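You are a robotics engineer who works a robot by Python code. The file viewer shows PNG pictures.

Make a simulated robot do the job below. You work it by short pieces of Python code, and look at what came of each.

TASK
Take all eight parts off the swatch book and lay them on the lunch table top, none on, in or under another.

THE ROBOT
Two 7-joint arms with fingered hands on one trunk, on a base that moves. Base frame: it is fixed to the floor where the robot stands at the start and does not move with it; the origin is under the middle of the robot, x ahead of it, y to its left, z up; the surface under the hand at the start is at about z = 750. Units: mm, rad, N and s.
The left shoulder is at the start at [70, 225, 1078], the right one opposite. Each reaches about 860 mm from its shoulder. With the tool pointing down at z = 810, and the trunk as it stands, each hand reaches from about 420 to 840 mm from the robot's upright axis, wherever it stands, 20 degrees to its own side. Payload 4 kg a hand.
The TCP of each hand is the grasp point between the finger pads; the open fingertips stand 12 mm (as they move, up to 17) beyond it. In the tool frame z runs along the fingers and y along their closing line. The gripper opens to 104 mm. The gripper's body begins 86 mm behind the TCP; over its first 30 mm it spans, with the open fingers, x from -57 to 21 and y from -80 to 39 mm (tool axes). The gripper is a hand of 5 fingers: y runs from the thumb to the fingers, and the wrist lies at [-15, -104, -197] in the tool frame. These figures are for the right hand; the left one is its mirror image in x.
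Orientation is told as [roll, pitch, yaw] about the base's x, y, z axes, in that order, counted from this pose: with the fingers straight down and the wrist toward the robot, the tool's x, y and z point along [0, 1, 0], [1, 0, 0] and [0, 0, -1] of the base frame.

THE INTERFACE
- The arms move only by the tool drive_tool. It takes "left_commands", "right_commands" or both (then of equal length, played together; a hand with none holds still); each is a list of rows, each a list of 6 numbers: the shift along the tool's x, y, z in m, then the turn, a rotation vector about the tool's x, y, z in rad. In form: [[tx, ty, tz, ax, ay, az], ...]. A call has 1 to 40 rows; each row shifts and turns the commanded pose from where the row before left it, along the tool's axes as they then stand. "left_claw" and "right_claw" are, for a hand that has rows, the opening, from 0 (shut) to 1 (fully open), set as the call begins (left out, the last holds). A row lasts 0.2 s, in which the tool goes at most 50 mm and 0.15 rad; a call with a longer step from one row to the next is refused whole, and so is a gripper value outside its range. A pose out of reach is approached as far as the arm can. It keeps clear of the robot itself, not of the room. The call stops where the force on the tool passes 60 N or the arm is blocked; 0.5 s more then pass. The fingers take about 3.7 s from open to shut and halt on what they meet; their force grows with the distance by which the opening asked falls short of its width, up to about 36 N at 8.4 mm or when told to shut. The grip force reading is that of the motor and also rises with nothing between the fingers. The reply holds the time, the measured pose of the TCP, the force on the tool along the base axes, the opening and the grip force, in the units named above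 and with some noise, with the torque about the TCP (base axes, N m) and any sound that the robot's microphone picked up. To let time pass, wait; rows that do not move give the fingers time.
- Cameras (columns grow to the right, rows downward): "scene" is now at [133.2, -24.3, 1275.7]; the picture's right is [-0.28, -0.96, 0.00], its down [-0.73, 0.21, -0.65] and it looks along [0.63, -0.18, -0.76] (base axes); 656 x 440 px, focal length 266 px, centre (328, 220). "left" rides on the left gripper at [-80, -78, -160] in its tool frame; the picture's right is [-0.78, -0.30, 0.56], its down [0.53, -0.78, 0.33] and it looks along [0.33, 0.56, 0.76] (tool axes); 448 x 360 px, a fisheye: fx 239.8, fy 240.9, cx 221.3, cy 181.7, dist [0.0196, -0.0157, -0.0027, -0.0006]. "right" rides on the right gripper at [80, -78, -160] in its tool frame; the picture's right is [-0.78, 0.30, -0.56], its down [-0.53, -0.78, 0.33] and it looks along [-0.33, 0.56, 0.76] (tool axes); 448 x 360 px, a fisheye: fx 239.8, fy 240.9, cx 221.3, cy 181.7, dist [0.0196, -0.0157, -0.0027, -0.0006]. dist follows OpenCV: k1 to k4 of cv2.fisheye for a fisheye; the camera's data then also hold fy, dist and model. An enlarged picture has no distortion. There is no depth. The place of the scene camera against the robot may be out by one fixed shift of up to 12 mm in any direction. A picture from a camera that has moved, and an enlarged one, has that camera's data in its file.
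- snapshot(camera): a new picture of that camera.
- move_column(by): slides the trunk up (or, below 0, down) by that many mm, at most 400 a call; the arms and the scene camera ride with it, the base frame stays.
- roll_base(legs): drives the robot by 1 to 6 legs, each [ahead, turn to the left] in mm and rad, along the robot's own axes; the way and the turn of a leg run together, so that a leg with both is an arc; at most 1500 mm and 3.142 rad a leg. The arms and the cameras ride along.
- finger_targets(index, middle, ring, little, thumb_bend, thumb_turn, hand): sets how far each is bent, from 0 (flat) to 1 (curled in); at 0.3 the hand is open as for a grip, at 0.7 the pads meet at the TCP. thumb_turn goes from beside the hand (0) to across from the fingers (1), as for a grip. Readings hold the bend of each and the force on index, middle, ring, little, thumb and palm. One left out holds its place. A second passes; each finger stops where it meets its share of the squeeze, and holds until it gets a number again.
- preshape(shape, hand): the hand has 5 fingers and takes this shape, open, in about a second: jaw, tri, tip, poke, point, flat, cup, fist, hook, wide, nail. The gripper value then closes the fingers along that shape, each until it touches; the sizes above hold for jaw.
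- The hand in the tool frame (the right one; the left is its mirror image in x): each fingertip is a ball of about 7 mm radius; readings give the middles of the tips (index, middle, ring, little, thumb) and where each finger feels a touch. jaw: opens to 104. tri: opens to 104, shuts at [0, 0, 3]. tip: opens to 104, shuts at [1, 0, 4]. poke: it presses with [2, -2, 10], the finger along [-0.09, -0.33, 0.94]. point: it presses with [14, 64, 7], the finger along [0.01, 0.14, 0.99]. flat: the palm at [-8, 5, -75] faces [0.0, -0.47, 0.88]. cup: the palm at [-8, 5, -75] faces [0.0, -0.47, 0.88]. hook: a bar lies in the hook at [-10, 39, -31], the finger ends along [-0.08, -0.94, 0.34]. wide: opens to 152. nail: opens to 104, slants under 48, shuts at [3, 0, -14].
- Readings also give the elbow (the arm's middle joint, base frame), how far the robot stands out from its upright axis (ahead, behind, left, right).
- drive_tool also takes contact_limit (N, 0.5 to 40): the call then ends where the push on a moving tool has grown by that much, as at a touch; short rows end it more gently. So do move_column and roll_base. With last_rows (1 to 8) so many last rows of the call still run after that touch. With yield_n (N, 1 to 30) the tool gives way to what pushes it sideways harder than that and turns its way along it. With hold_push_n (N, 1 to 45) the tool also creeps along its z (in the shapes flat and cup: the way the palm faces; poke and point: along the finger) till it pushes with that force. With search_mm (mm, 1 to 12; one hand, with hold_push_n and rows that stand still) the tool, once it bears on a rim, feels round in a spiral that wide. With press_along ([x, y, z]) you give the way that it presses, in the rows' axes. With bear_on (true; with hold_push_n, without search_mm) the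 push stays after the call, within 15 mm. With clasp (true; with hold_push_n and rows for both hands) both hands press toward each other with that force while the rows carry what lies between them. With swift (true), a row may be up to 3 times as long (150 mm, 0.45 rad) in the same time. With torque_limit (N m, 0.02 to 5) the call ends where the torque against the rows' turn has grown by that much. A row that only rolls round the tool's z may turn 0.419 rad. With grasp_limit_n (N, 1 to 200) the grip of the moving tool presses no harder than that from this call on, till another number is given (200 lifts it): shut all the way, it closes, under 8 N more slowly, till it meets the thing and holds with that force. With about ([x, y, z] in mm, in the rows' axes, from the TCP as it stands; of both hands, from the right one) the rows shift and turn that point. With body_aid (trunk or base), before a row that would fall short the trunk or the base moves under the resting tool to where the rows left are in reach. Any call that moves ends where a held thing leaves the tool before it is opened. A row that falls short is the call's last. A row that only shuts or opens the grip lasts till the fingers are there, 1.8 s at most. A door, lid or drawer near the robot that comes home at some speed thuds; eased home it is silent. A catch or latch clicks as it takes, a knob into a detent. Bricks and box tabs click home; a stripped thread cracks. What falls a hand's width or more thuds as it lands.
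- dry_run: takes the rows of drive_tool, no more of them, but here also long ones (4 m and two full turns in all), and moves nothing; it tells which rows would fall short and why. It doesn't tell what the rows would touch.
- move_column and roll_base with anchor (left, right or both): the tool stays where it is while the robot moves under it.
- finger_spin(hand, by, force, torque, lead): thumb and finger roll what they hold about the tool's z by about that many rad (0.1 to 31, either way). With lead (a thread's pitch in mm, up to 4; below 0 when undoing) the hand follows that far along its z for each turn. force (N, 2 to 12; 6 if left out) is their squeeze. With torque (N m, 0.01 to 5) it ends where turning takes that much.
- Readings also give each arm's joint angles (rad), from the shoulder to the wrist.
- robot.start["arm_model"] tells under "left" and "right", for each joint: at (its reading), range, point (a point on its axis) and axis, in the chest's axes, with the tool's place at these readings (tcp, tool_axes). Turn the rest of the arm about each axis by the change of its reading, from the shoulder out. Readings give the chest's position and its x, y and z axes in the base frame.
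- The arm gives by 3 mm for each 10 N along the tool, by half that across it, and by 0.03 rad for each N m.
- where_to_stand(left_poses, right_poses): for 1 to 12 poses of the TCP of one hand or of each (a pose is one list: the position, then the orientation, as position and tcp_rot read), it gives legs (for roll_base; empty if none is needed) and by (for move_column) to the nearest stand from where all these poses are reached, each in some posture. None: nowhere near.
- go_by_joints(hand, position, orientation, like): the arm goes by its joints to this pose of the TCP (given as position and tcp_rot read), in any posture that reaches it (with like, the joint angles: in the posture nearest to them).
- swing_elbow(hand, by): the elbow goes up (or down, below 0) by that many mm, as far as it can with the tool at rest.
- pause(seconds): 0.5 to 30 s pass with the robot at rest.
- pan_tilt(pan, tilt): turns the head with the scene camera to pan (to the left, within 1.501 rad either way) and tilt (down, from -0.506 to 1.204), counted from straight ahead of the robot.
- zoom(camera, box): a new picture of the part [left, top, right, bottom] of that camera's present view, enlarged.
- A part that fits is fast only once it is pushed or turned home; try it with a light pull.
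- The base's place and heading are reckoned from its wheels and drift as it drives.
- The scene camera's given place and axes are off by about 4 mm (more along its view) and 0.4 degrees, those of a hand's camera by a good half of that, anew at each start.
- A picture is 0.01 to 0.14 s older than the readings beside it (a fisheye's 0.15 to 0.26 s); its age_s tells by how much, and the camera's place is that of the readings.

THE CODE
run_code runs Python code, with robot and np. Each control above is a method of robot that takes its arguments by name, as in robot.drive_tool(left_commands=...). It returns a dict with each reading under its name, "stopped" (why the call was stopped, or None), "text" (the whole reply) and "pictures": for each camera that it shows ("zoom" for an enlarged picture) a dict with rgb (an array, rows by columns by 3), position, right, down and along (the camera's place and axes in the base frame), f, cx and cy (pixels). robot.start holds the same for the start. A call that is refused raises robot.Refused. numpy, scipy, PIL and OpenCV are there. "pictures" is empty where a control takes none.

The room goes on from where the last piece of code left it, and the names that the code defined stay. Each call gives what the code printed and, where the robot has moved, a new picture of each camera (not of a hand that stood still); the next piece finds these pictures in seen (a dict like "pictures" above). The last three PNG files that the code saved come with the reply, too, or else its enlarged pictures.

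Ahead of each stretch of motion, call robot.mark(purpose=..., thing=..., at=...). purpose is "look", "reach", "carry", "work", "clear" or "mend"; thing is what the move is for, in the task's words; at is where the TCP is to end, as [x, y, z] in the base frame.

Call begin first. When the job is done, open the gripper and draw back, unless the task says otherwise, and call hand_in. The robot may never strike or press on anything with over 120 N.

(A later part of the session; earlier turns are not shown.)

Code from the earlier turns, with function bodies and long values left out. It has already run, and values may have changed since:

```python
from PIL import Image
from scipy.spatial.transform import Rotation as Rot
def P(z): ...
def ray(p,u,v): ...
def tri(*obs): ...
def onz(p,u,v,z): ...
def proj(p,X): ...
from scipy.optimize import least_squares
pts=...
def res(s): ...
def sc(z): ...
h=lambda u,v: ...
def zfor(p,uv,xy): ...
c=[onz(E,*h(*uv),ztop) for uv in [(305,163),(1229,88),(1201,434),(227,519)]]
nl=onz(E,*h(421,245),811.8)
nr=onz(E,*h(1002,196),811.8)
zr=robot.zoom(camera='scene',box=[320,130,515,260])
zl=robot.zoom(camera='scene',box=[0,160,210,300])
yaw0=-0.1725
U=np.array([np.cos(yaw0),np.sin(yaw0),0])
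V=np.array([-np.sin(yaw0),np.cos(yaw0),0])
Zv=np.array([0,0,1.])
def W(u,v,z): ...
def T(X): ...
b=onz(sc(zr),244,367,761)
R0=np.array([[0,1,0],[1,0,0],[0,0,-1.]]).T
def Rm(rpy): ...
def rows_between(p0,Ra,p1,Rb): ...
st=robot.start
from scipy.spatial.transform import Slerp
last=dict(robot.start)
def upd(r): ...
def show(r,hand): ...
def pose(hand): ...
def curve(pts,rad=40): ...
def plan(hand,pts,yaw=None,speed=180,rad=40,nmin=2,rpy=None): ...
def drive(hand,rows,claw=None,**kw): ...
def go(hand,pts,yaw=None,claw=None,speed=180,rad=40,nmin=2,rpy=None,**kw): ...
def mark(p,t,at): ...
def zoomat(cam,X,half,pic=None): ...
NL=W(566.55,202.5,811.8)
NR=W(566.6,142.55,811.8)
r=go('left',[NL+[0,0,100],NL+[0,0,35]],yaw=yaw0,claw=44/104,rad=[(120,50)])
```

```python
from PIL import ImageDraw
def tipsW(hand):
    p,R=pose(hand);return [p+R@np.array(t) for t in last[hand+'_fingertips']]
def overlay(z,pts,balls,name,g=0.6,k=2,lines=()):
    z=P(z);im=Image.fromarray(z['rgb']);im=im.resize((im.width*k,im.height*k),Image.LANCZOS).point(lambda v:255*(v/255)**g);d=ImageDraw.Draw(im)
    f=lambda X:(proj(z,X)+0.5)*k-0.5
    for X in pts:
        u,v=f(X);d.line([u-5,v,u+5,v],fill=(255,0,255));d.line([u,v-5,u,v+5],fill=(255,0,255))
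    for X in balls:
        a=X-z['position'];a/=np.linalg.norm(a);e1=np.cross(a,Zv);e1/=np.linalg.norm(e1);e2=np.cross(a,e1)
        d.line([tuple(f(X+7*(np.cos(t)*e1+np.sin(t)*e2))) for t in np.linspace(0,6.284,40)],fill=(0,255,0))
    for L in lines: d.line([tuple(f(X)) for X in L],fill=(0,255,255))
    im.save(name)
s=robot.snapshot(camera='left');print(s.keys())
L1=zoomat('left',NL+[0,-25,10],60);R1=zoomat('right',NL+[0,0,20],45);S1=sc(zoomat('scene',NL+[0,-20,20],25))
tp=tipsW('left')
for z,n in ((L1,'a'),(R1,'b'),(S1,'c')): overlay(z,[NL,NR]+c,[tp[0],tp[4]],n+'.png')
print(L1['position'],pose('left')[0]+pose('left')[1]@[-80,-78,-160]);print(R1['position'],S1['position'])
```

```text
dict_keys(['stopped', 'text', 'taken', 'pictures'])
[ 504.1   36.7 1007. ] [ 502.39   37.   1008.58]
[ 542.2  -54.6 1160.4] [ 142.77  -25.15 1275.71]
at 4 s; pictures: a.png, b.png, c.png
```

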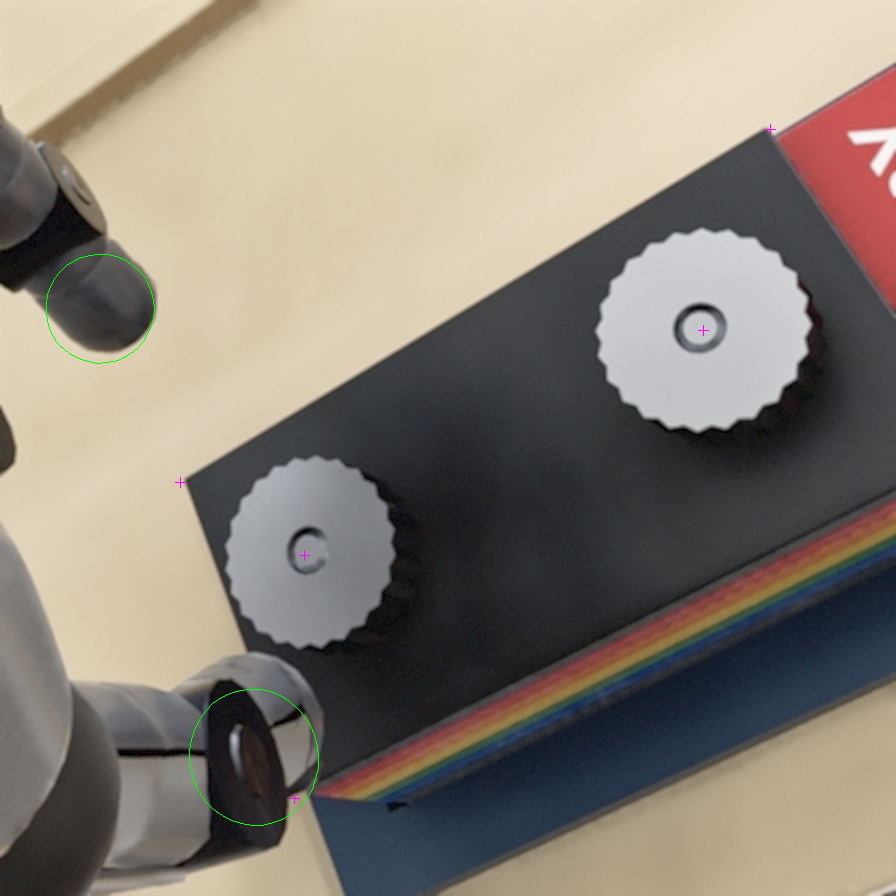

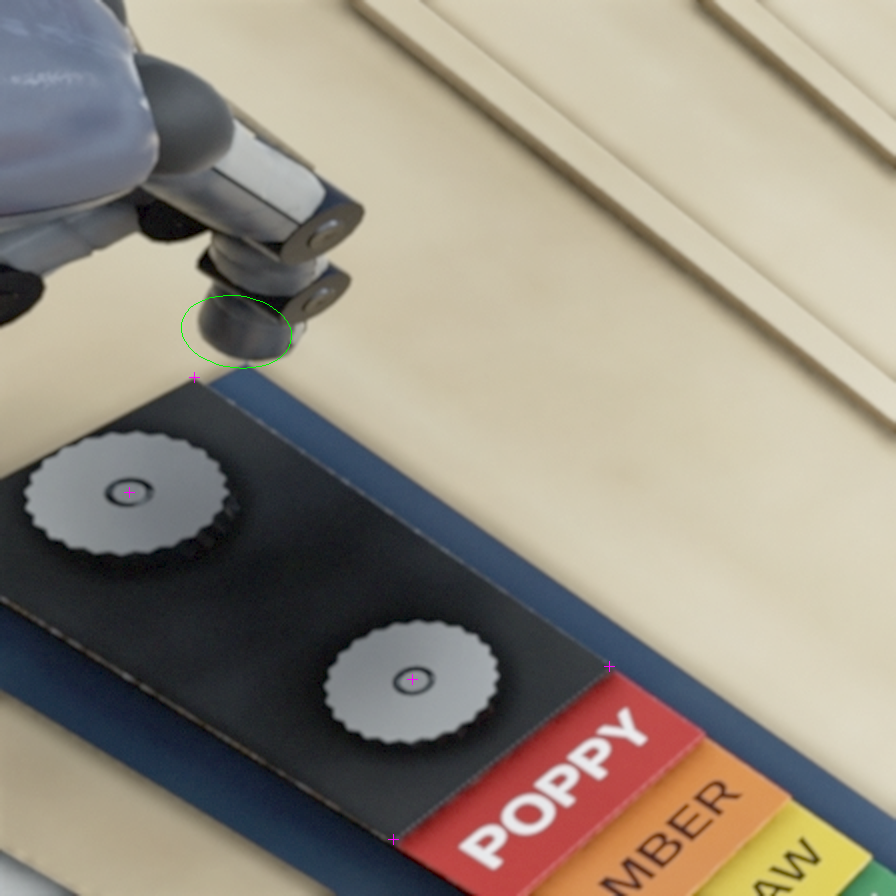

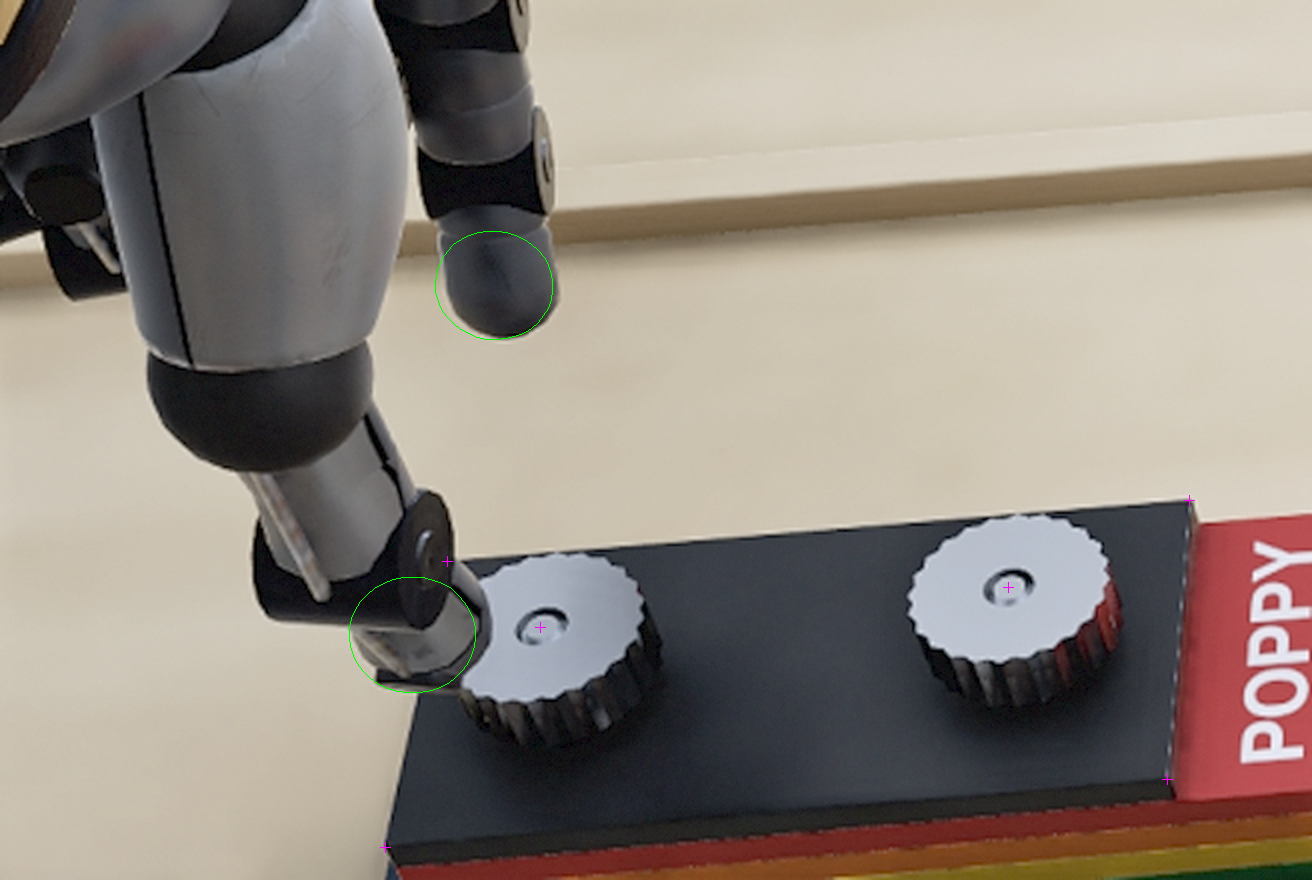

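```python
def model(q):
    u,v,z,a,sp,L,Wd,hn=q
    o=W(u,v,z);eu=np.cos(a)*U+np.sin(a)*V;ev=-np.sin(a)*U+np.cos(a)*V
    M={'nutL':o+ev*sp/2+Zv*hn,'nutR':o-ev*sp/2+Zv*hn,'cfl':o+ev*L/2+eu*Wd/2,'cfr':o-ev*L/2+eu*Wd/2,'cnr':o-ev*L/2-eu*Wd/2,'cnl':o+ev*L/2-eu*Wd/2}
    return M
obs=[]
for k,v in pts.items():
    if k=='bnl':continue
    for cam,o in zip((0,1,2),v): obs.append((cam,P(o[0]),o[1],o[2],k,0.5 if 'nut' in k else 1.5))
for k,uv in dict(nutL=(309,550.5),nutR=(700.5,327),cfl=(185,480),cfr=(767,127),cnl=(313,797)).items(): obs.append((1,L1,*h(*uv),k,0.5 if 'nut' in k else 1.5))
def res(x):
    M=model(x[:8]);r=[]
    for cam,p,u,v,k,sg in obs:
        e=x[8+6*cam:14+6*cam];A=np.array([p['right'],p['down'],p['along']]).T
        cc=Rot.from_rotvec(e[3:]).inv().apply(A.T@(M[k]-p['position'])-e[:3])
        r+=[(p['cx']+p['f']*cc[0]/cc[2]-u-0.5)/sg,(p['cy']+p['f']*cc[1]/cc[2]-v-0.5)/sg]
    pr=np.r_[[7,7,8],[.005]*3,[1.5,1.5,2.5],[.003]*3,[1.5,1.5,2.5],[.003]*3]
    return np.r_[r,x[8:]/pr]
sol=least_squares(res,np.r_[566.6,172.5,799.5,0,60,100,50,12,np.zeros(18)],x_scale='jac')
cov=np.linalg.inv(sol.jac.T@sol.jac)
np.set_printoptions(precision=3);print(sol.x[:8],np.sqrt(np.diag(cov))[:8]);print(sol.x[8:].reshape(3,6));print(sol.fun);np.set_printoptions(precision=2)
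```

```text
[567.499 172.401 797.313   0.006  60.112  99.803  50.013  12.97 ] [1.529 1.309 2.111 0.002 0.293 0.517 0.373 0.284]
[[-1.758 -5.19   5.687  0.002  0.001 -0.003]
 [ 0.718 -0.339 -2.002  0.    -0.005  0.   ]
 [-0.098 -0.397  1.209  0.001  0.    -0.001]]
[-0.199 -0.376  0.075  0.034  0.123  0.872  0.107 -0.217  0.214 -0.208 -0.315 -0.875  0.506  0.573  0.157 -0.892  0.353 -0.302 -0.292 -0.035 -2.739
  1.291  0.594 -0.266 -0.472  0.208 -0.031 -1.077  0.248  0.334  0.519  0.988  0.481  0.327 -1.047 -0.081  0.186  0.437  0.71  -0.     0.865  0.008
  0.537 -0.205 -3.579 -0.802 -0.251 -0.741  0.711  0.326  0.233 -0.551  0.478 -0.226 -0.801  0.077 -1.818  0.064 -0.065 -0.265  0.483  0.332  0.113
 -0.365]
at 4 s; pictures: none, as the robot has not moved
```

```python
NL=W(567.1,202.4,810.5);NR=W(567.4,142.4,810.5)
def rows_to(hand,pts_,yaw=None,p0=None):
    p,R=pose(hand)
    if p0 is not None:p=np.array(p0,float)
    Q=R if yaw is None else Rm([0,0,yaw]);rows=[]
    for q in pts_:
        rows.append([float(x) for x in rows_between(p,R,q,Q)]);p,R=np.array(q,float),Q
    return rows
p,R=pose('left');pnow=L1['position']-Rm([0,0,yaw0])@[-80,-78,-160];print(T(pnow))
mark('reach','left thumb nut of the swatch book',NL-[0,0,2])
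zs=[842,837,832,827,822,817,814,812]+list(np.arange(811,802.9,-1))
last['left_tcp_rot']=[0,0,yaw0]
r=drive('left',rows_to('left',[W(567.4,202.6,z) for z in zs],p0=pnow),claw=35/104,contact_limit=2)
print(r['text'])
```

```text
[568.32 202.68 847.  ]
stopped: stopped in row 13 (left hand): the force on the tool changed by as much as was asked; the commanded pose now lies on the row's line, as far along as the tool got t 7.3
 uvz [566.11 202.68 809.5 ] rot [0.001, -0.002, -0.169] F [-0.2, 0.1, 0.8] M [-0.02, -0.07, 0.01]
 w 35.5 gf 0.1 ff [0.6, 0.0, 0.0, 0.1, 0.4, 0.1] tips [[0.2, 24.4, 3.9], [9.5, -3.9, -46.8], [24.3, -7.4, -54.6], [36.7, -8.9, -62.7], [0.1, -26.1, 3.0]]
   left_touch [[0.1, 23.7, 10.5], None, None, None, [0.4, -26.2, 10.5]]
   left joints allow a turn about the tool's z of [2.618, -2.618]
   stopped in row 13 (left hand) the force on the tool changed by as much as was asked; the commanded pose now lies on the row's line, as far along as the tool got
time_s: 7.3
left_position: [592.5, 102.5, 809.5]
left_tcp_rot: [0.001, -0.002, -0.169]
left_ft_force: [-0.2, 0.1, 0.8]
left_wrist_torque: [-0.02, -0.07, 0.01]
left_grip_width: 35.5
left_finger_force: 0.1
left_shape: tip
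left_bend: [0.56, 0.93, 0.95, 0.96, 0.56, 1.0]
left_finger forces: [0.6, 0.0, 0.0, 0.1, 0.4, 0.1]
left_fingertips: [[0.2, 24.4, 3.9], [9.5, -3.9, -46.8], [24.3, -7.4, -54.6], [36.7, -8.9, -62.7], [0.1, -26.1, 3.0]]
left_touch: [[0.1, 23.7, 10.5], -, -, -, [0.4, -26.2, 10.5]]
left_joint angles: [0.997, 0.546, -1.031, 1.77, 0.642, -1.412, 0.826]
left_elbow: [322.7, 381.6, 931.8]
right_position: [618.9, -134.7, 1000.2]
right_tcp_rot: [0.002, -0.001, 0.0]
right_ft_force: [0.1, -0.2, 0.4]
right_wrist_torque: [0.04, -0.01, 0.03]
right_grip_width: 103.6
right_finger_force: 0.1
right_shape: jaw
right_bend: [0.3, 0.3, 0.3, 0.3, 0.3, 0.97]
right_finger forces: [0.0, 0.0, 0.0, 0.0, 0.1, 0.0]
right_fingertips: [[6.1, 58.0, 2.8], [-11.0, 59.0, 4.2], [-27.1, 59.0, 0.4], [-43.0, 57.1, -19.0], [0.2, -58.8, 1.8]]
right_joint angles: [1.484, 0.553, -1.079, 1.644, -2.173, 1.653, -2.232]
right_elbow: [360.4, -380.9, 1062.8]
left joints allow a turn about the tool's z of: [2.618, -2.618]
trunk travel left (down, up): [-574.0, 366.0]
robot x, y, heading: [-0.9, -3.8, -0.004]
stands out: [694.0, 270.0, 458.0, 462.0]
chest position: [-0.3, 0.5, 1078.9]
chest axes: [[1.0, 0.0, 0.0], [0.0, 1.0, 0.0001], [0.0, -0.0001, 1.0]]
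head pan, tilt: [-0.286, 0.859]
stopped in row 13 (left hand): the force on the tool changed by as much as was asked; the commanded pose now lies on the row's line, as far along as the tool got
at 7 s; pictures: scene, left
```

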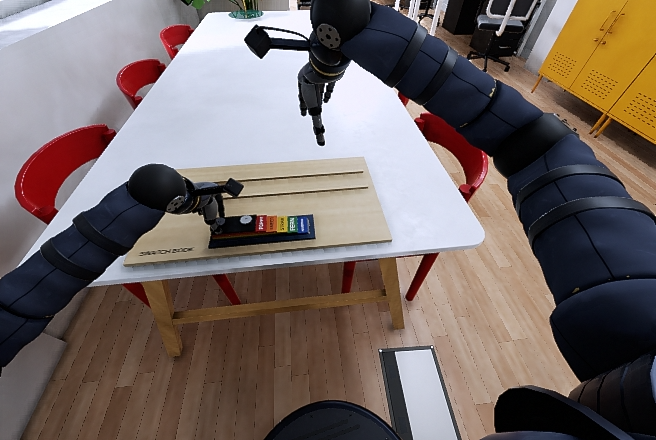

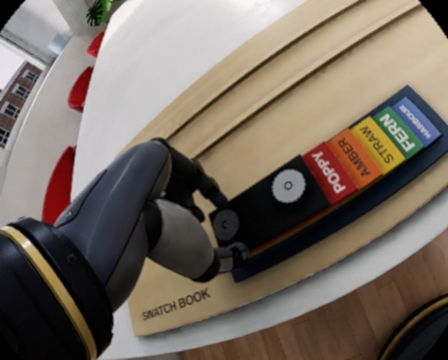

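```python
print(seen['left']['position'],pose('left')[0]+pose('left')[1]@[-80,-78,-160])
for i in range(3): print(robot.snapshot(camera='left')['pictures']['left']['position'])
NL=W(567.1,202.4,812);NR=W(567.4,142.4,812)
L2=zoomat('left',NL+[0,0,0],45);R2=zoomat('right',NL+[0,0,0],30);S2=sc(zoomat('scene',NL+[0,-20,10],20))
tp=tipsW('left')
for z,n in ((L2,'a'),(R2,'b'),(S2,'c')): overlay(z,[NL,NR]+c,[tp[0],tp[4]],n+'.png')
```

```text
[501.6  37.3 970.3] [501.81  36.66 969.26]
[501.6  37.3 970.3]
[501.6  37.3 970.3]
[501.6  37.3 970.3]
at 7 s; pictures: a.png, b.png, c.png
```

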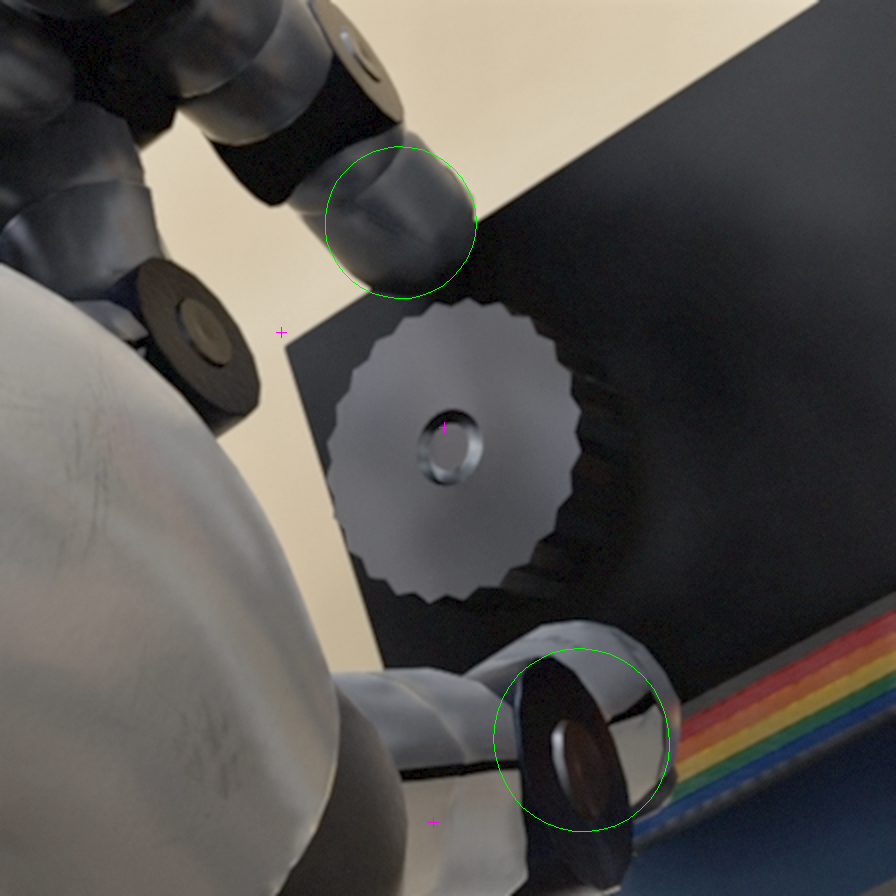

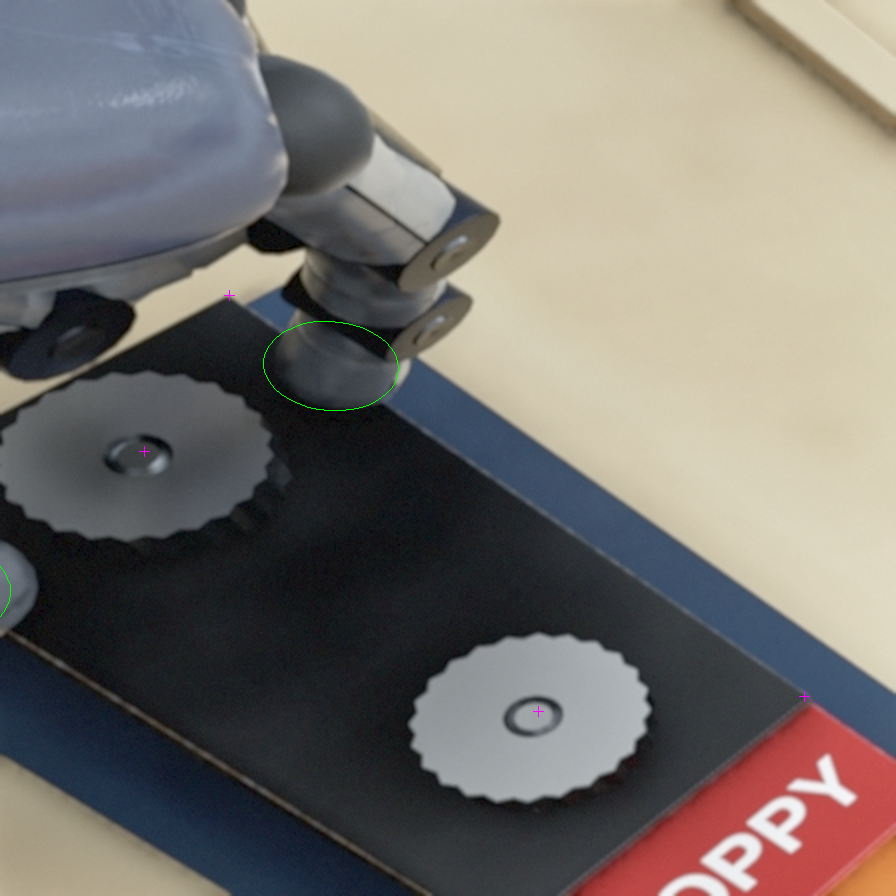

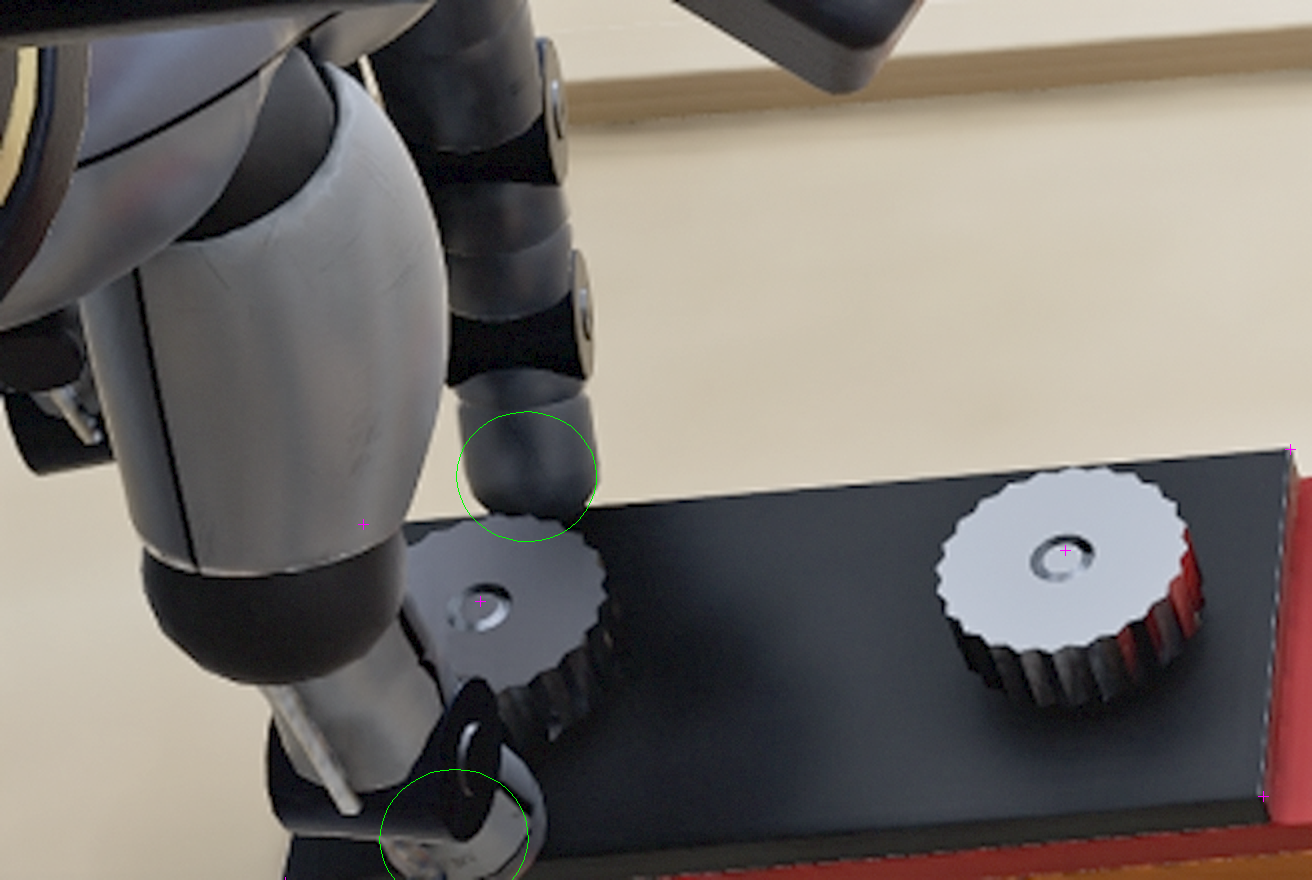

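```python
mark('work','left thumb nut of the swatch book',W(566.2,202.6,813))
r=drive('left',[[0,0,-0.0013,0,0,0]])
r=upd(robot.finger_spin(hand='left',by=-12.6,lead=-1.0));show(r,'left')
L3=zoomat('left',NL,45);S3=sc(zoomat('scene',NL+[0,-20,10],20))
NL=W(566.3,202.4,812);NR=W(566.5,142.5,812)
tp=tipsW('left')
for z,n in ((L3,'a'),(S3,'c')): overlay(z,[NL,NR]+c,[tp[0],tp[4]],n+'.png')
```

```text
stopped: None t 8.0
 uvz [564.79 203.26 811.2 ] rot [0.001, -0.002, -0.169] F [0.4, 0.5, -0.1] M [0.03, 0.02, -0.02]
 w 35.4 gf 0.0 ff [0.1, 0.1, 0.0, 0.0, 0.1, 0.0] tips [[-0.4, 25.9, 4.6], [9.5, -3.9, -46.8], [24.3, -7.4, -54.6], [36.7, -8.9, -62.7], [-0.4, -25.3, 2.6]]
   left joints allow a turn about the tool's z of [2.618, -2.618]
stopped: None t 69.0
 uvz [567.12 201.54 814.1 ] rot [-0.01, -0.006, -0.138] F [0.6, -0.8, 0.2] M [-0.02, -0.02, -0.01]
 w 34.6 gf 0.0 ff [0.0, 0.1, 0.0, 0.0, 0.0, 0.0] tips [[-0.1, 26.1, 4.5], [9.5, -3.9, -46.8], [24.7, -6.7, -55.9], [38.0, -8.1, -62.2], [-0.7, -27.0, 3.6]]
   left_mean force [-0.19, -0.03, -0.22]
   right_mean force [0.09, 0.11, -0.09]
   fingers rolled -12.601
   strokes 6
at 69 s; pictures: scene, left, a.png, c.png
```

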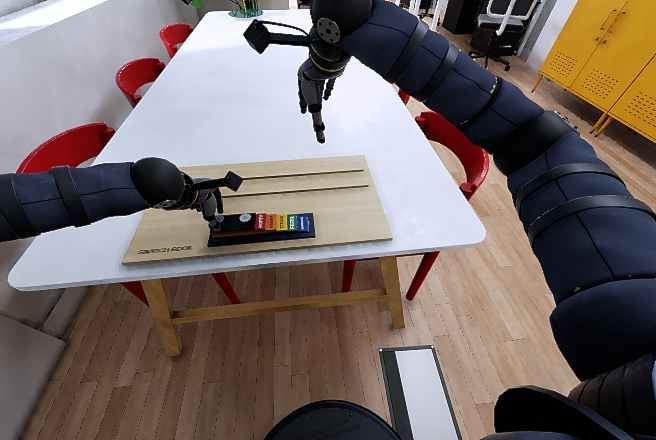

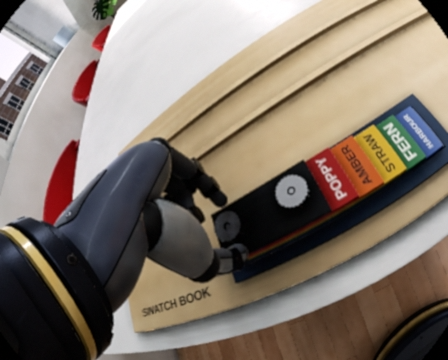

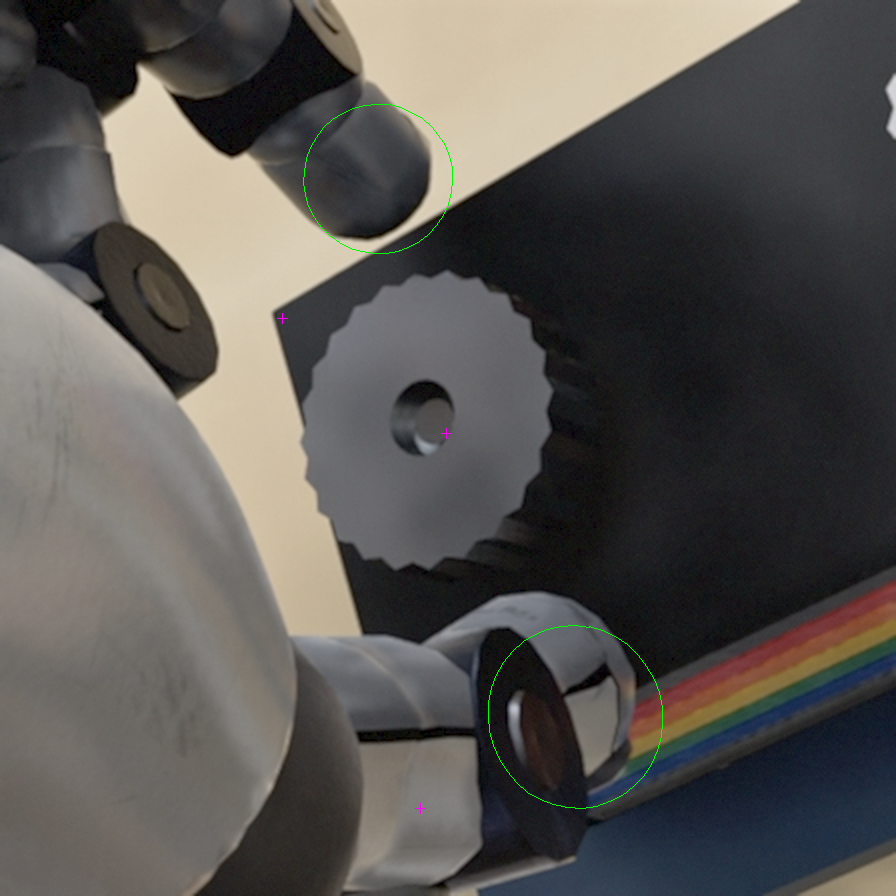

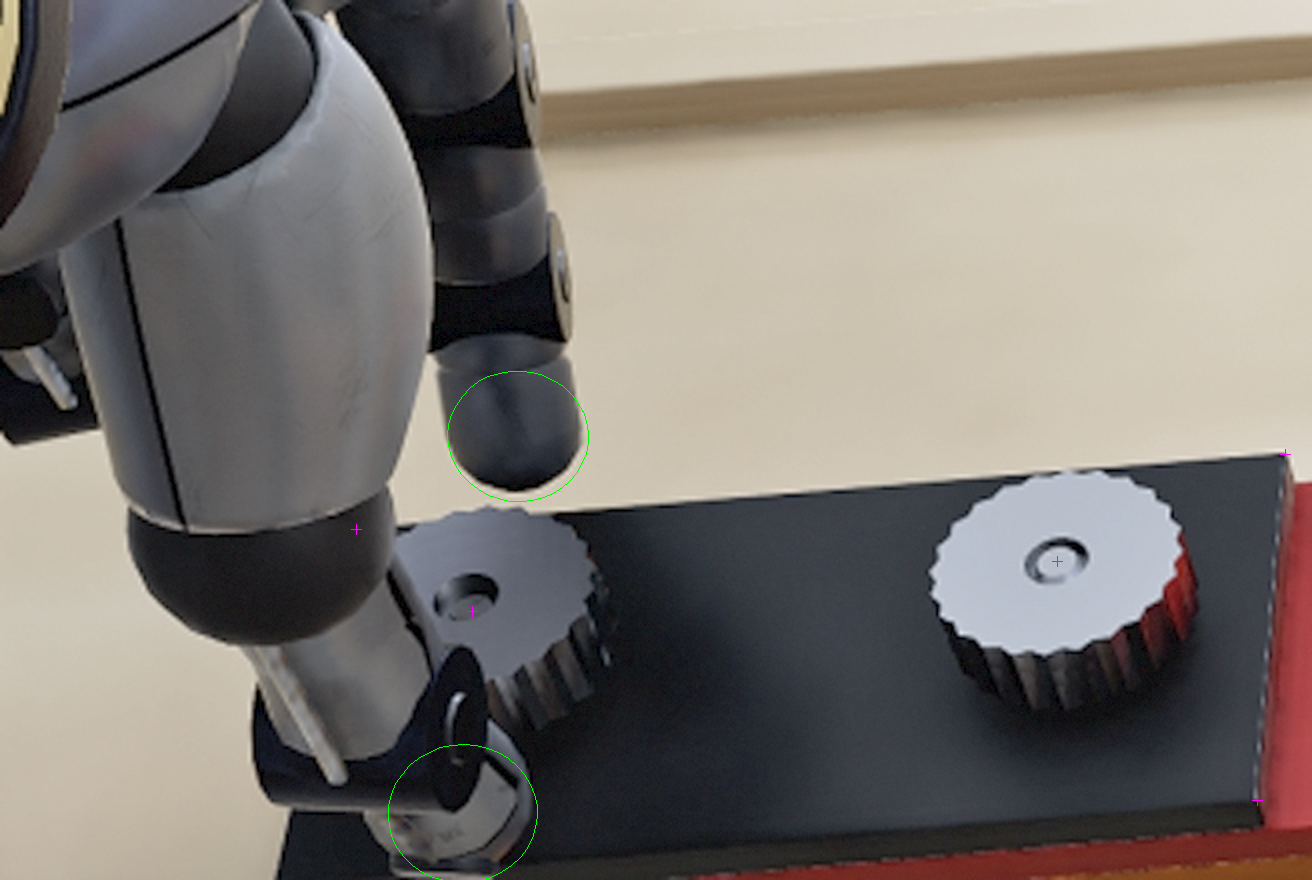

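```python
import time
t0=time.time()
print(last['left_joint angles'],last['left_elbow'])
mark('work','left thumb nut of the swatch book',W(566.2,202.6,818))
r=upd(robot.finger_spin(hand='left',by=-31,lead=-1.0));show(r,'left');print(r['text'][-400:])
print(last['left_joint angles'],last['left_elbow'],time.time()-t0)
L3=zoomat('left',NL,45);S3=sc(zoomat('scene',NL+[0,-20,10],20))
tp=tipsW('left')
for z,n in ((L3,'a'),(S3,'c')): overlay(z,[NL,NR]+c,[tp[0],tp[4]],n+'.png')
```

```text
[1.691, 0.6, -1.915, 1.778, 0.963, -1.004, 1.302] [351.1, 392.6, 1099.0]
stopped: it has come off its thread and is still held t 128.5
 uvz [564.34 204.1  823.7 ] rot [-0.003, -0.005, 2.134] F [-0.1, 0.5, -0.9] M [0.02, 0.0, 0.0]
 w 18.6 gf 8.9 ff [8.3, 0.0, 0.0, 0.0, 8.3, 0.0] tips [[0.2, 16.1, 4.3], [7.7, -1.5, -58.8], [24.4, -4.5, -65.7], [36.9, -5.4, -70.0], [0.0, -18.6, 3.1]]
   left_touch [[-0.3, 12.3, 4.4], None, None, None, [0.2, -12.9, 2.0]]
   fingers rolled -14.835
   strokes 6

right_elbow: [358.8, -382.2, 1061.5]
trunk travel left (down, up): [-563.0, 377.0]
robot x, y, heading: [-0.9, -3.8, -0.004]
stands out: [696.0, 270.0, 308.0, 460.0]
chest position: [0.6, 0.2, 1069.1]
chest axes: [[1.0, 0.0, -0.0003], [0.0, 1.0, 0.0001], [0.0003, -0.0001, 1.0]]
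head pan, tilt: [-0.286, 0.859]
fingers rolled: -14.835
strokes: 6
stopped: it has come off its thread and is still held
[1.595, -0.005, -1.852, 0.782, 1.625, -2.021, 2.878] [398.8, 204.8, 1070.3] 108.9769868850708
at 129 s; pictures: scene, left, a.png, c.png
```

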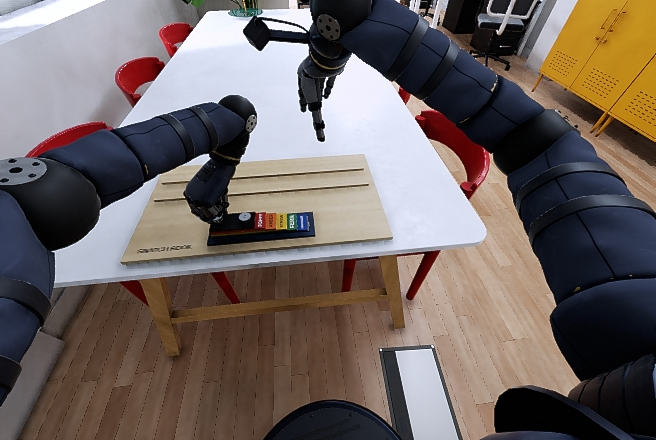

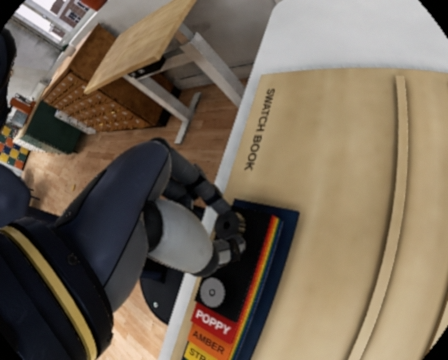

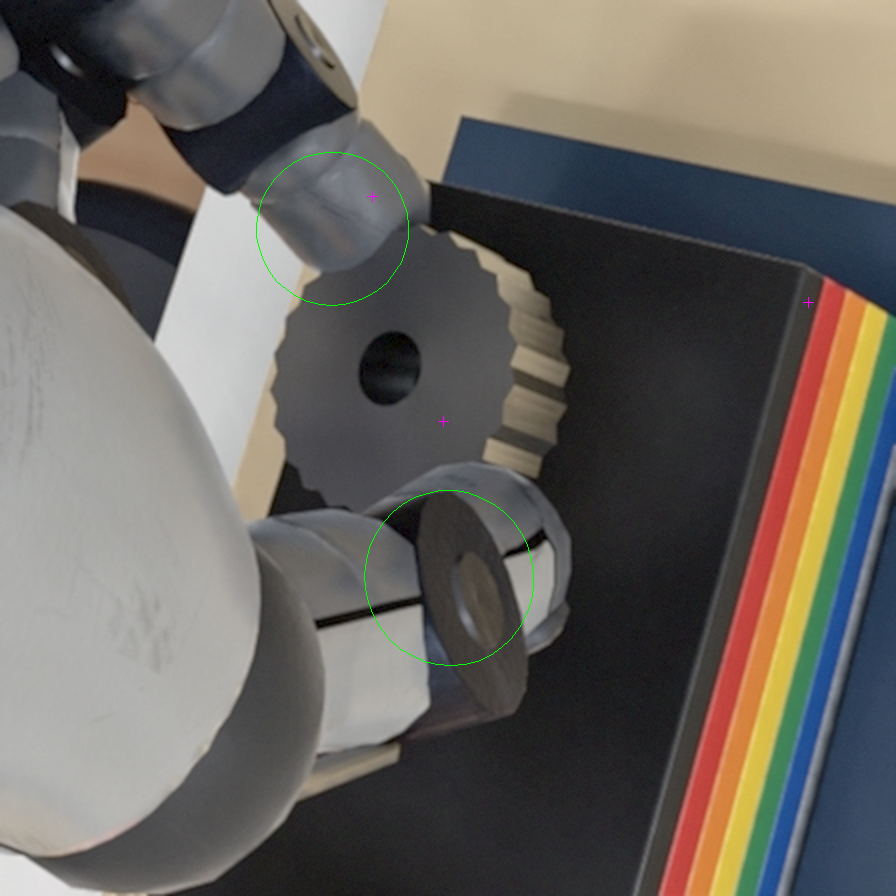

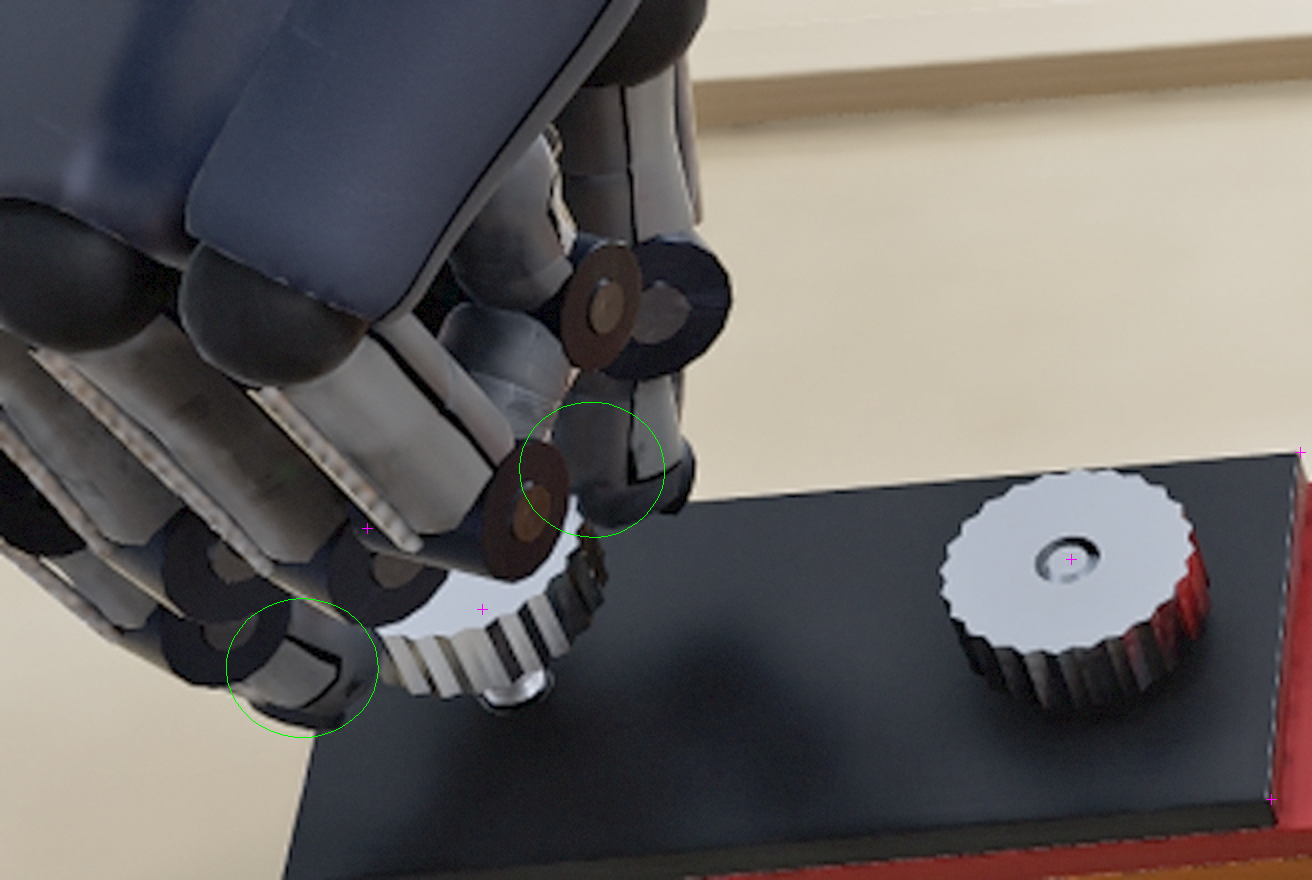

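```python
p,R=pose('left')
print(zfor(L3,h(390,368),p[:2]))
tgt=W(585,600,765)
rows=plan('left',[p+[0,0,55],tgt+[0,0,75],tgt+[0,0,10]],yaw=0.2,rad=[(32,70),(70,50)],speed=170)
d=robot.dry_run(left_commands=rows);print(len(rows),d['text'])
if 'every row is in reach' in d['text']:
    mark('carry','left thumb nut to the lunch table top',tgt)
    r=drive('left',rows)
    print(last['left_joint angles'],last['left_elbow'])
    L4=zoomat('left',pose('left')[0],45)
```

```text
[591.26 105.39 819.84]
25 every row is in reach
left fingertips at the last pose, as now bent (base frame): [[694.0, 493.0, 771.0], [675.0, 498.0, 834.0], [668.0, 514.0, 841.0], [665.0, 525.0, 845.0], [660.0, 486.0, 771.0]]
stopped: None t 134.0
 uvz [585.06 599.01 774.3 ] rot [0.002, -0.005, 0.206] F [0.5, 0.4, 0.1] M [0.0, 0.01, 0.0]
 w 19.7 gf 36.4 ff [30.1, 0.1, 0.1, 0.0, 30.1, 0.0] tips [[-0.3, 19.7, 4.1], [7.5, -2.8, -58.4], [25.1, -4.1, -64.9], [37.2, -5.9, -70.8], [1.3, -13.0, 1.9]]
   left_touch [[-0.1, 16.0, 3.7], None, None, None, [0.5, -9.4, 2.7]]
   left joints allow a turn about the tool's z of [0.698, -1.396]
[1.616, 0.946, -2.009, 1.054, 1.518, -0.627, 0.445] [279.8, 482.1, 1070.0]
at 134 s; pictures: scene, left, 074_zoom.png
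```

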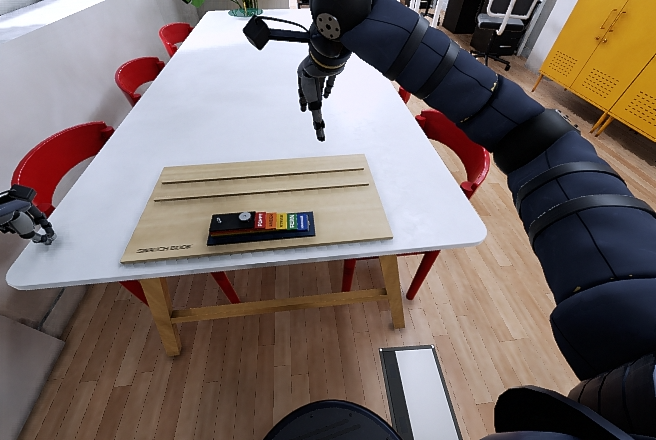

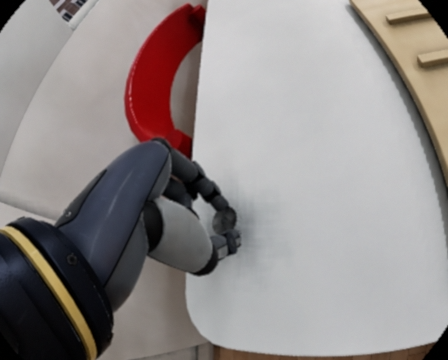

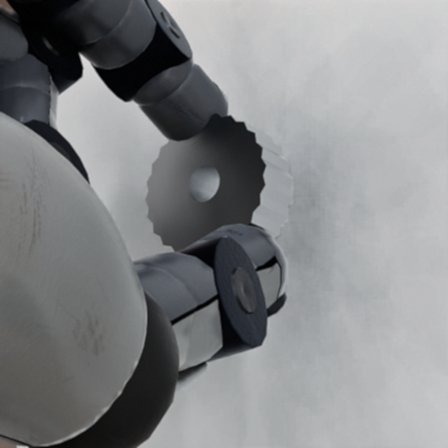

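```python
r=drive('left',[[0,0,0.003,0,0,0]]+[[0,0,0.0015,0,0,0]]*10,contact_limit=2)
L4=zoomat('left',pose('left')[0],45);S4=zoomat('scene',pose('left')[0],25)
```

```text
stopped: stopped in row 9 (left hand): the force on the tool changed by as much as was asked; the commanded pose now lies on the row's line, as far along as the tool got t 136.3
 uvz [585.18 598.93 763.  ] rot [0.002, -0.005, 0.206] F [-0.7, 1.3, 1.2] M [0.02, -0.02, -0.01]
 w 19.7 gf 36.0 ff [30.0, 0.0, 0.0, 0.0, 30.1, 0.0] tips [[-0.3, 19.7, 4.1], [7.5, -2.8, -58.4], [25.1, -4.1, -64.9], [37.2, -5.9, -70.8], [-0.2, -13.1, 1.8]]
   left_touch [[-0.1, 15.8, 3.8], None, None, None, [0.3, -9.2, 1.4]]
   left joints allow a turn about the tool's z of [0.698, -1.396]
   stopped in row 9 (left hand) the force on the tool changed by as much as was asked; the commanded pose now lies on the row's line, as far along as the tool got
at 136 s; pictures: scene, left, 078_zoom.png, 080_zoom.png
```

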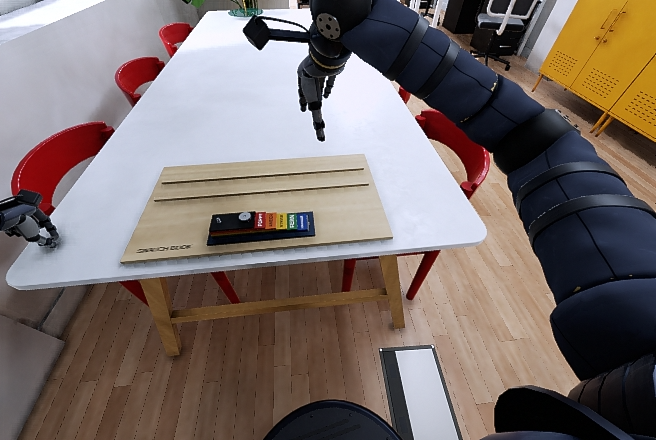

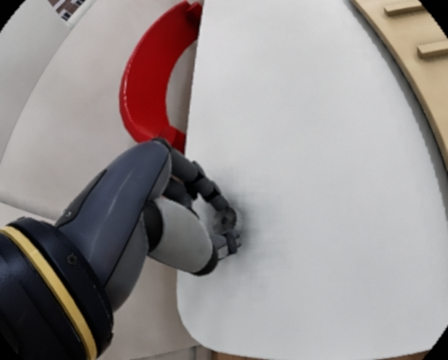

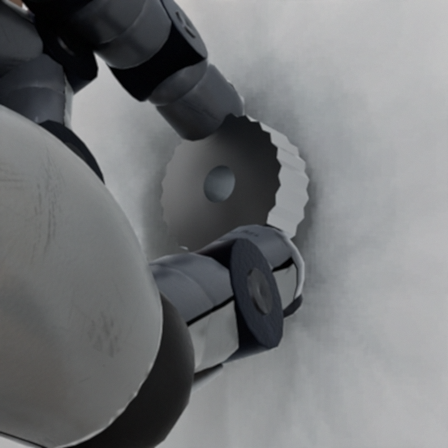

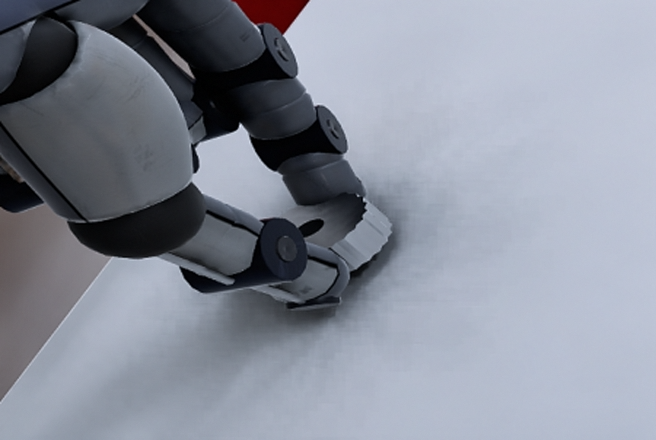

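```python
p,R=pose('right')
for y0 in (-1.0,-0.6,yaw0):
    rows=[rows_between(p,R,NR,Rm([0,0,y0]))]+[[0,0,0,0,0,-0.2]]*14
    print(y0,robot.dry_run(right_commands=rows)['text'])
rows=[rows_between(p,R,NR,Rm([0,0,yaw0]))]+[[0,0,0,0,0,0.2]]*14
print(robot.dry_run(right_commands=rows)['text'])
```

```text
-1.0 right hand would fall short: row 12, 13, 14, 15 (row 12: joint 7 at its end (1 is at the shoulder); short by 0.0 mm and 0.175 rad; another posture of the arm reaches the last pose; with body_aid the robot looks for a place from which the rows are in reach)
right fingertips at the last pose, as now bent (base frame): [[563.0, 98.0, 809.0], [579.0, 103.0, 808.0], [596.0, 107.0, 812.0], [611.0, 108.0, 831.0], [595.0, -14.0, 810.0]]
-0.6 right hand would fall short: row 10, 11, 12, 13, 14, 15 (row 10: joint 7 at its end (1 is at the shoulder); short by 0.0 mm and 0.175 rad; another posture of the arm reaches the last pose; with body_aid the robot looks for a place from which the rows are in reach)
right fingertips at the last pose, as now bent (base frame): [[543.0, 86.0, 809.0], [556.0, 97.0, 808.0], [570.0, 107.0, 812.0], [583.0, 114.0, 831.0], [616.0, -5.0, 810.0]]
-0.1725 right hand would fall short: row 8, 9, 10, 11, 12, 13, 14, 15 (row 8: joint 7 at its end (1 is at the shoulder); short by 1.0 mm and 0.209 rad; no clear posture reaches the last pose from here; it does with the base 100.0 mm ahead and 0.0 to the left; it does with the tool turned by [-0.262, -0.454, 0.0] rad about the base axes; with body_aid the robot looks for a place from which the rows are in reach)
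right fingertips at the last pose, as now bent (base frame): [[528.0, 66.0, 809.0], [536.0, 82.0, 808.0], [544.0, 96.0, 812.0], [553.0, 108.0, 831.0], [633.0, 14.0, 810.0]]
right hand would fall short: row 9, 10, 11, 12, 13, 14, 15 (row 9: the arm would meet the robot's body; short by 0.0 mm and 0.175 rad; no clear posture reaches the last pose from here; it does with the base 200.0 mm ahead and 0.0 to the left; it does with the tool turned by [0.087, -0.524, 0.0] rad about the base axes; with body_aid the robot looks for a place from which the rows are in reach)
right fingertips at the last pose, as now bent (base frame): [[526.0, 27.0, 809.0], [522.0, 44.0, 808.0], [519.0, 61.0, 812.0], [518.0, 76.0, 831.0], [640.0, 53.0, 810.0]]
at 136 s; pictures: scene
```

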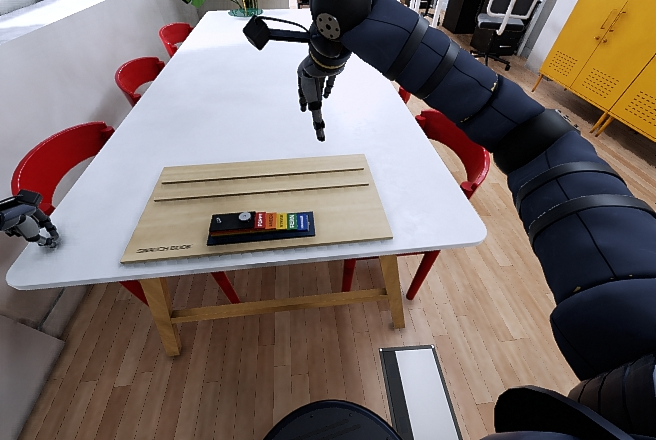

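```python
def both(lrows,rrows,lc=None,rc=None,ldelay=0,rdelay=0,**kw):
    Z=[0.]*6;lrows=[Z]*ldelay+lrows;rrows=[Z]*rdelay+rrows
    n=max(len(lrows),len(rrows));a=dict(left_commands=lrows+[Z]*(n-len(lrows)),right_commands=rrows+[Z]*(n-len(rrows)))
    if lc is not None:a['left_claw']=lc
    if rc is not None:a['right_claw']=rc
    r=upd(robot.drive_tool(**a,**kw));show(r,'left');show(r,'right');return r
p,R=pose('left');wait=W(570,500,850)
mark('clear','left thumb nut',wait)
r=drive('left',[[0]*6],claw=40/104)
r=go('left',[p+[0,0,70],wait],yaw=0.05,rad=[(45,60)])
mark('reach','right thumb nut of the swatch book',NR)
r=upd(robot.preshape(shape='tip',hand='right'))
NR=W(566.0,142.7,812)
r=go('right',[NR+[0,0,90],NR+[0,0,20]],yaw=yaw0,claw=36/104,rad=[(120,50)])
R3=zoomat('right',NR+[0,10,5],55);S3=sc(zoomat('scene',NR+[0,20,10],22))
tp=tipsW('right')
for z,n in ((R3,'a'),(S3,'c')): overlay(z,[NL,NR]+c,[tp[0],tp[4]],n+'.png')
```

```text
stopped: None t 137.8
 uvz [585.26 599.05 762.6 ] rot [0.002, -0.005, 0.206] F [0.7, -0.2, 0.5] M [0.01, 0.02, 0.0]
 w 41.5 gf 0.1 ff [0.1, 0.1, 0.0, 0.1, 0.1, 0.0] tips [[0.4, 28.3, 4.6], [9.8, -3.7, -47.9], [24.9, -6.9, -57.0], [36.0, -8.3, -62.1], [-0.1, -28.1, 2.4]]
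   left_mean force [0.01, 0.01, 0.15]
   right_mean force [0.1, -0.11, -0.14]
   left joints allow a turn about the tool's z of [0.698, -1.396]
stopped: None t 139.6
 uvz [567.88 501.31 849.  ] rot [0.001, -0.003, 0.047] F [0.6, -0.5, -0.4] M [0.01, 0.0, 0.0]
 w 41.5 gf 0.1 ff [0.1, 0.1, 0.0, 0.0, 0.0, 0.1] tips [[0.4, 28.3, 4.6], [9.3, -4.3, -46.9], [24.8, -7.4, -56.0], [36.5, -8.2, -61.9], [-0.1, -28.1, 2.4]]
   left joints allow a turn about the tool's z of [1.396, -2.094]
stopped: None t 143.1
 uvz [564.14 141.74 830.4 ] rot [0.001, 0.003, -0.17] F [0.3, 0.2, 0.1] M [0.0, -0.03, 0.01]
 w 34.5 gf 0.1 ff [0.0, 0.0, 0.0, 0.0, 0.0, 0.0] tips [[-0.2, 24.9, 3.4], [-9.2, -3.9, -46.7], [-24.4, -6.6, -54.9], [-37.1, -8.1, -62.2], [-0.4, -25.8, 3.5]]
   right joints allow a turn about the tool's z of [1.396, -1.047]
at 143 s; pictures: scene, right, left, a.png, c.png
```

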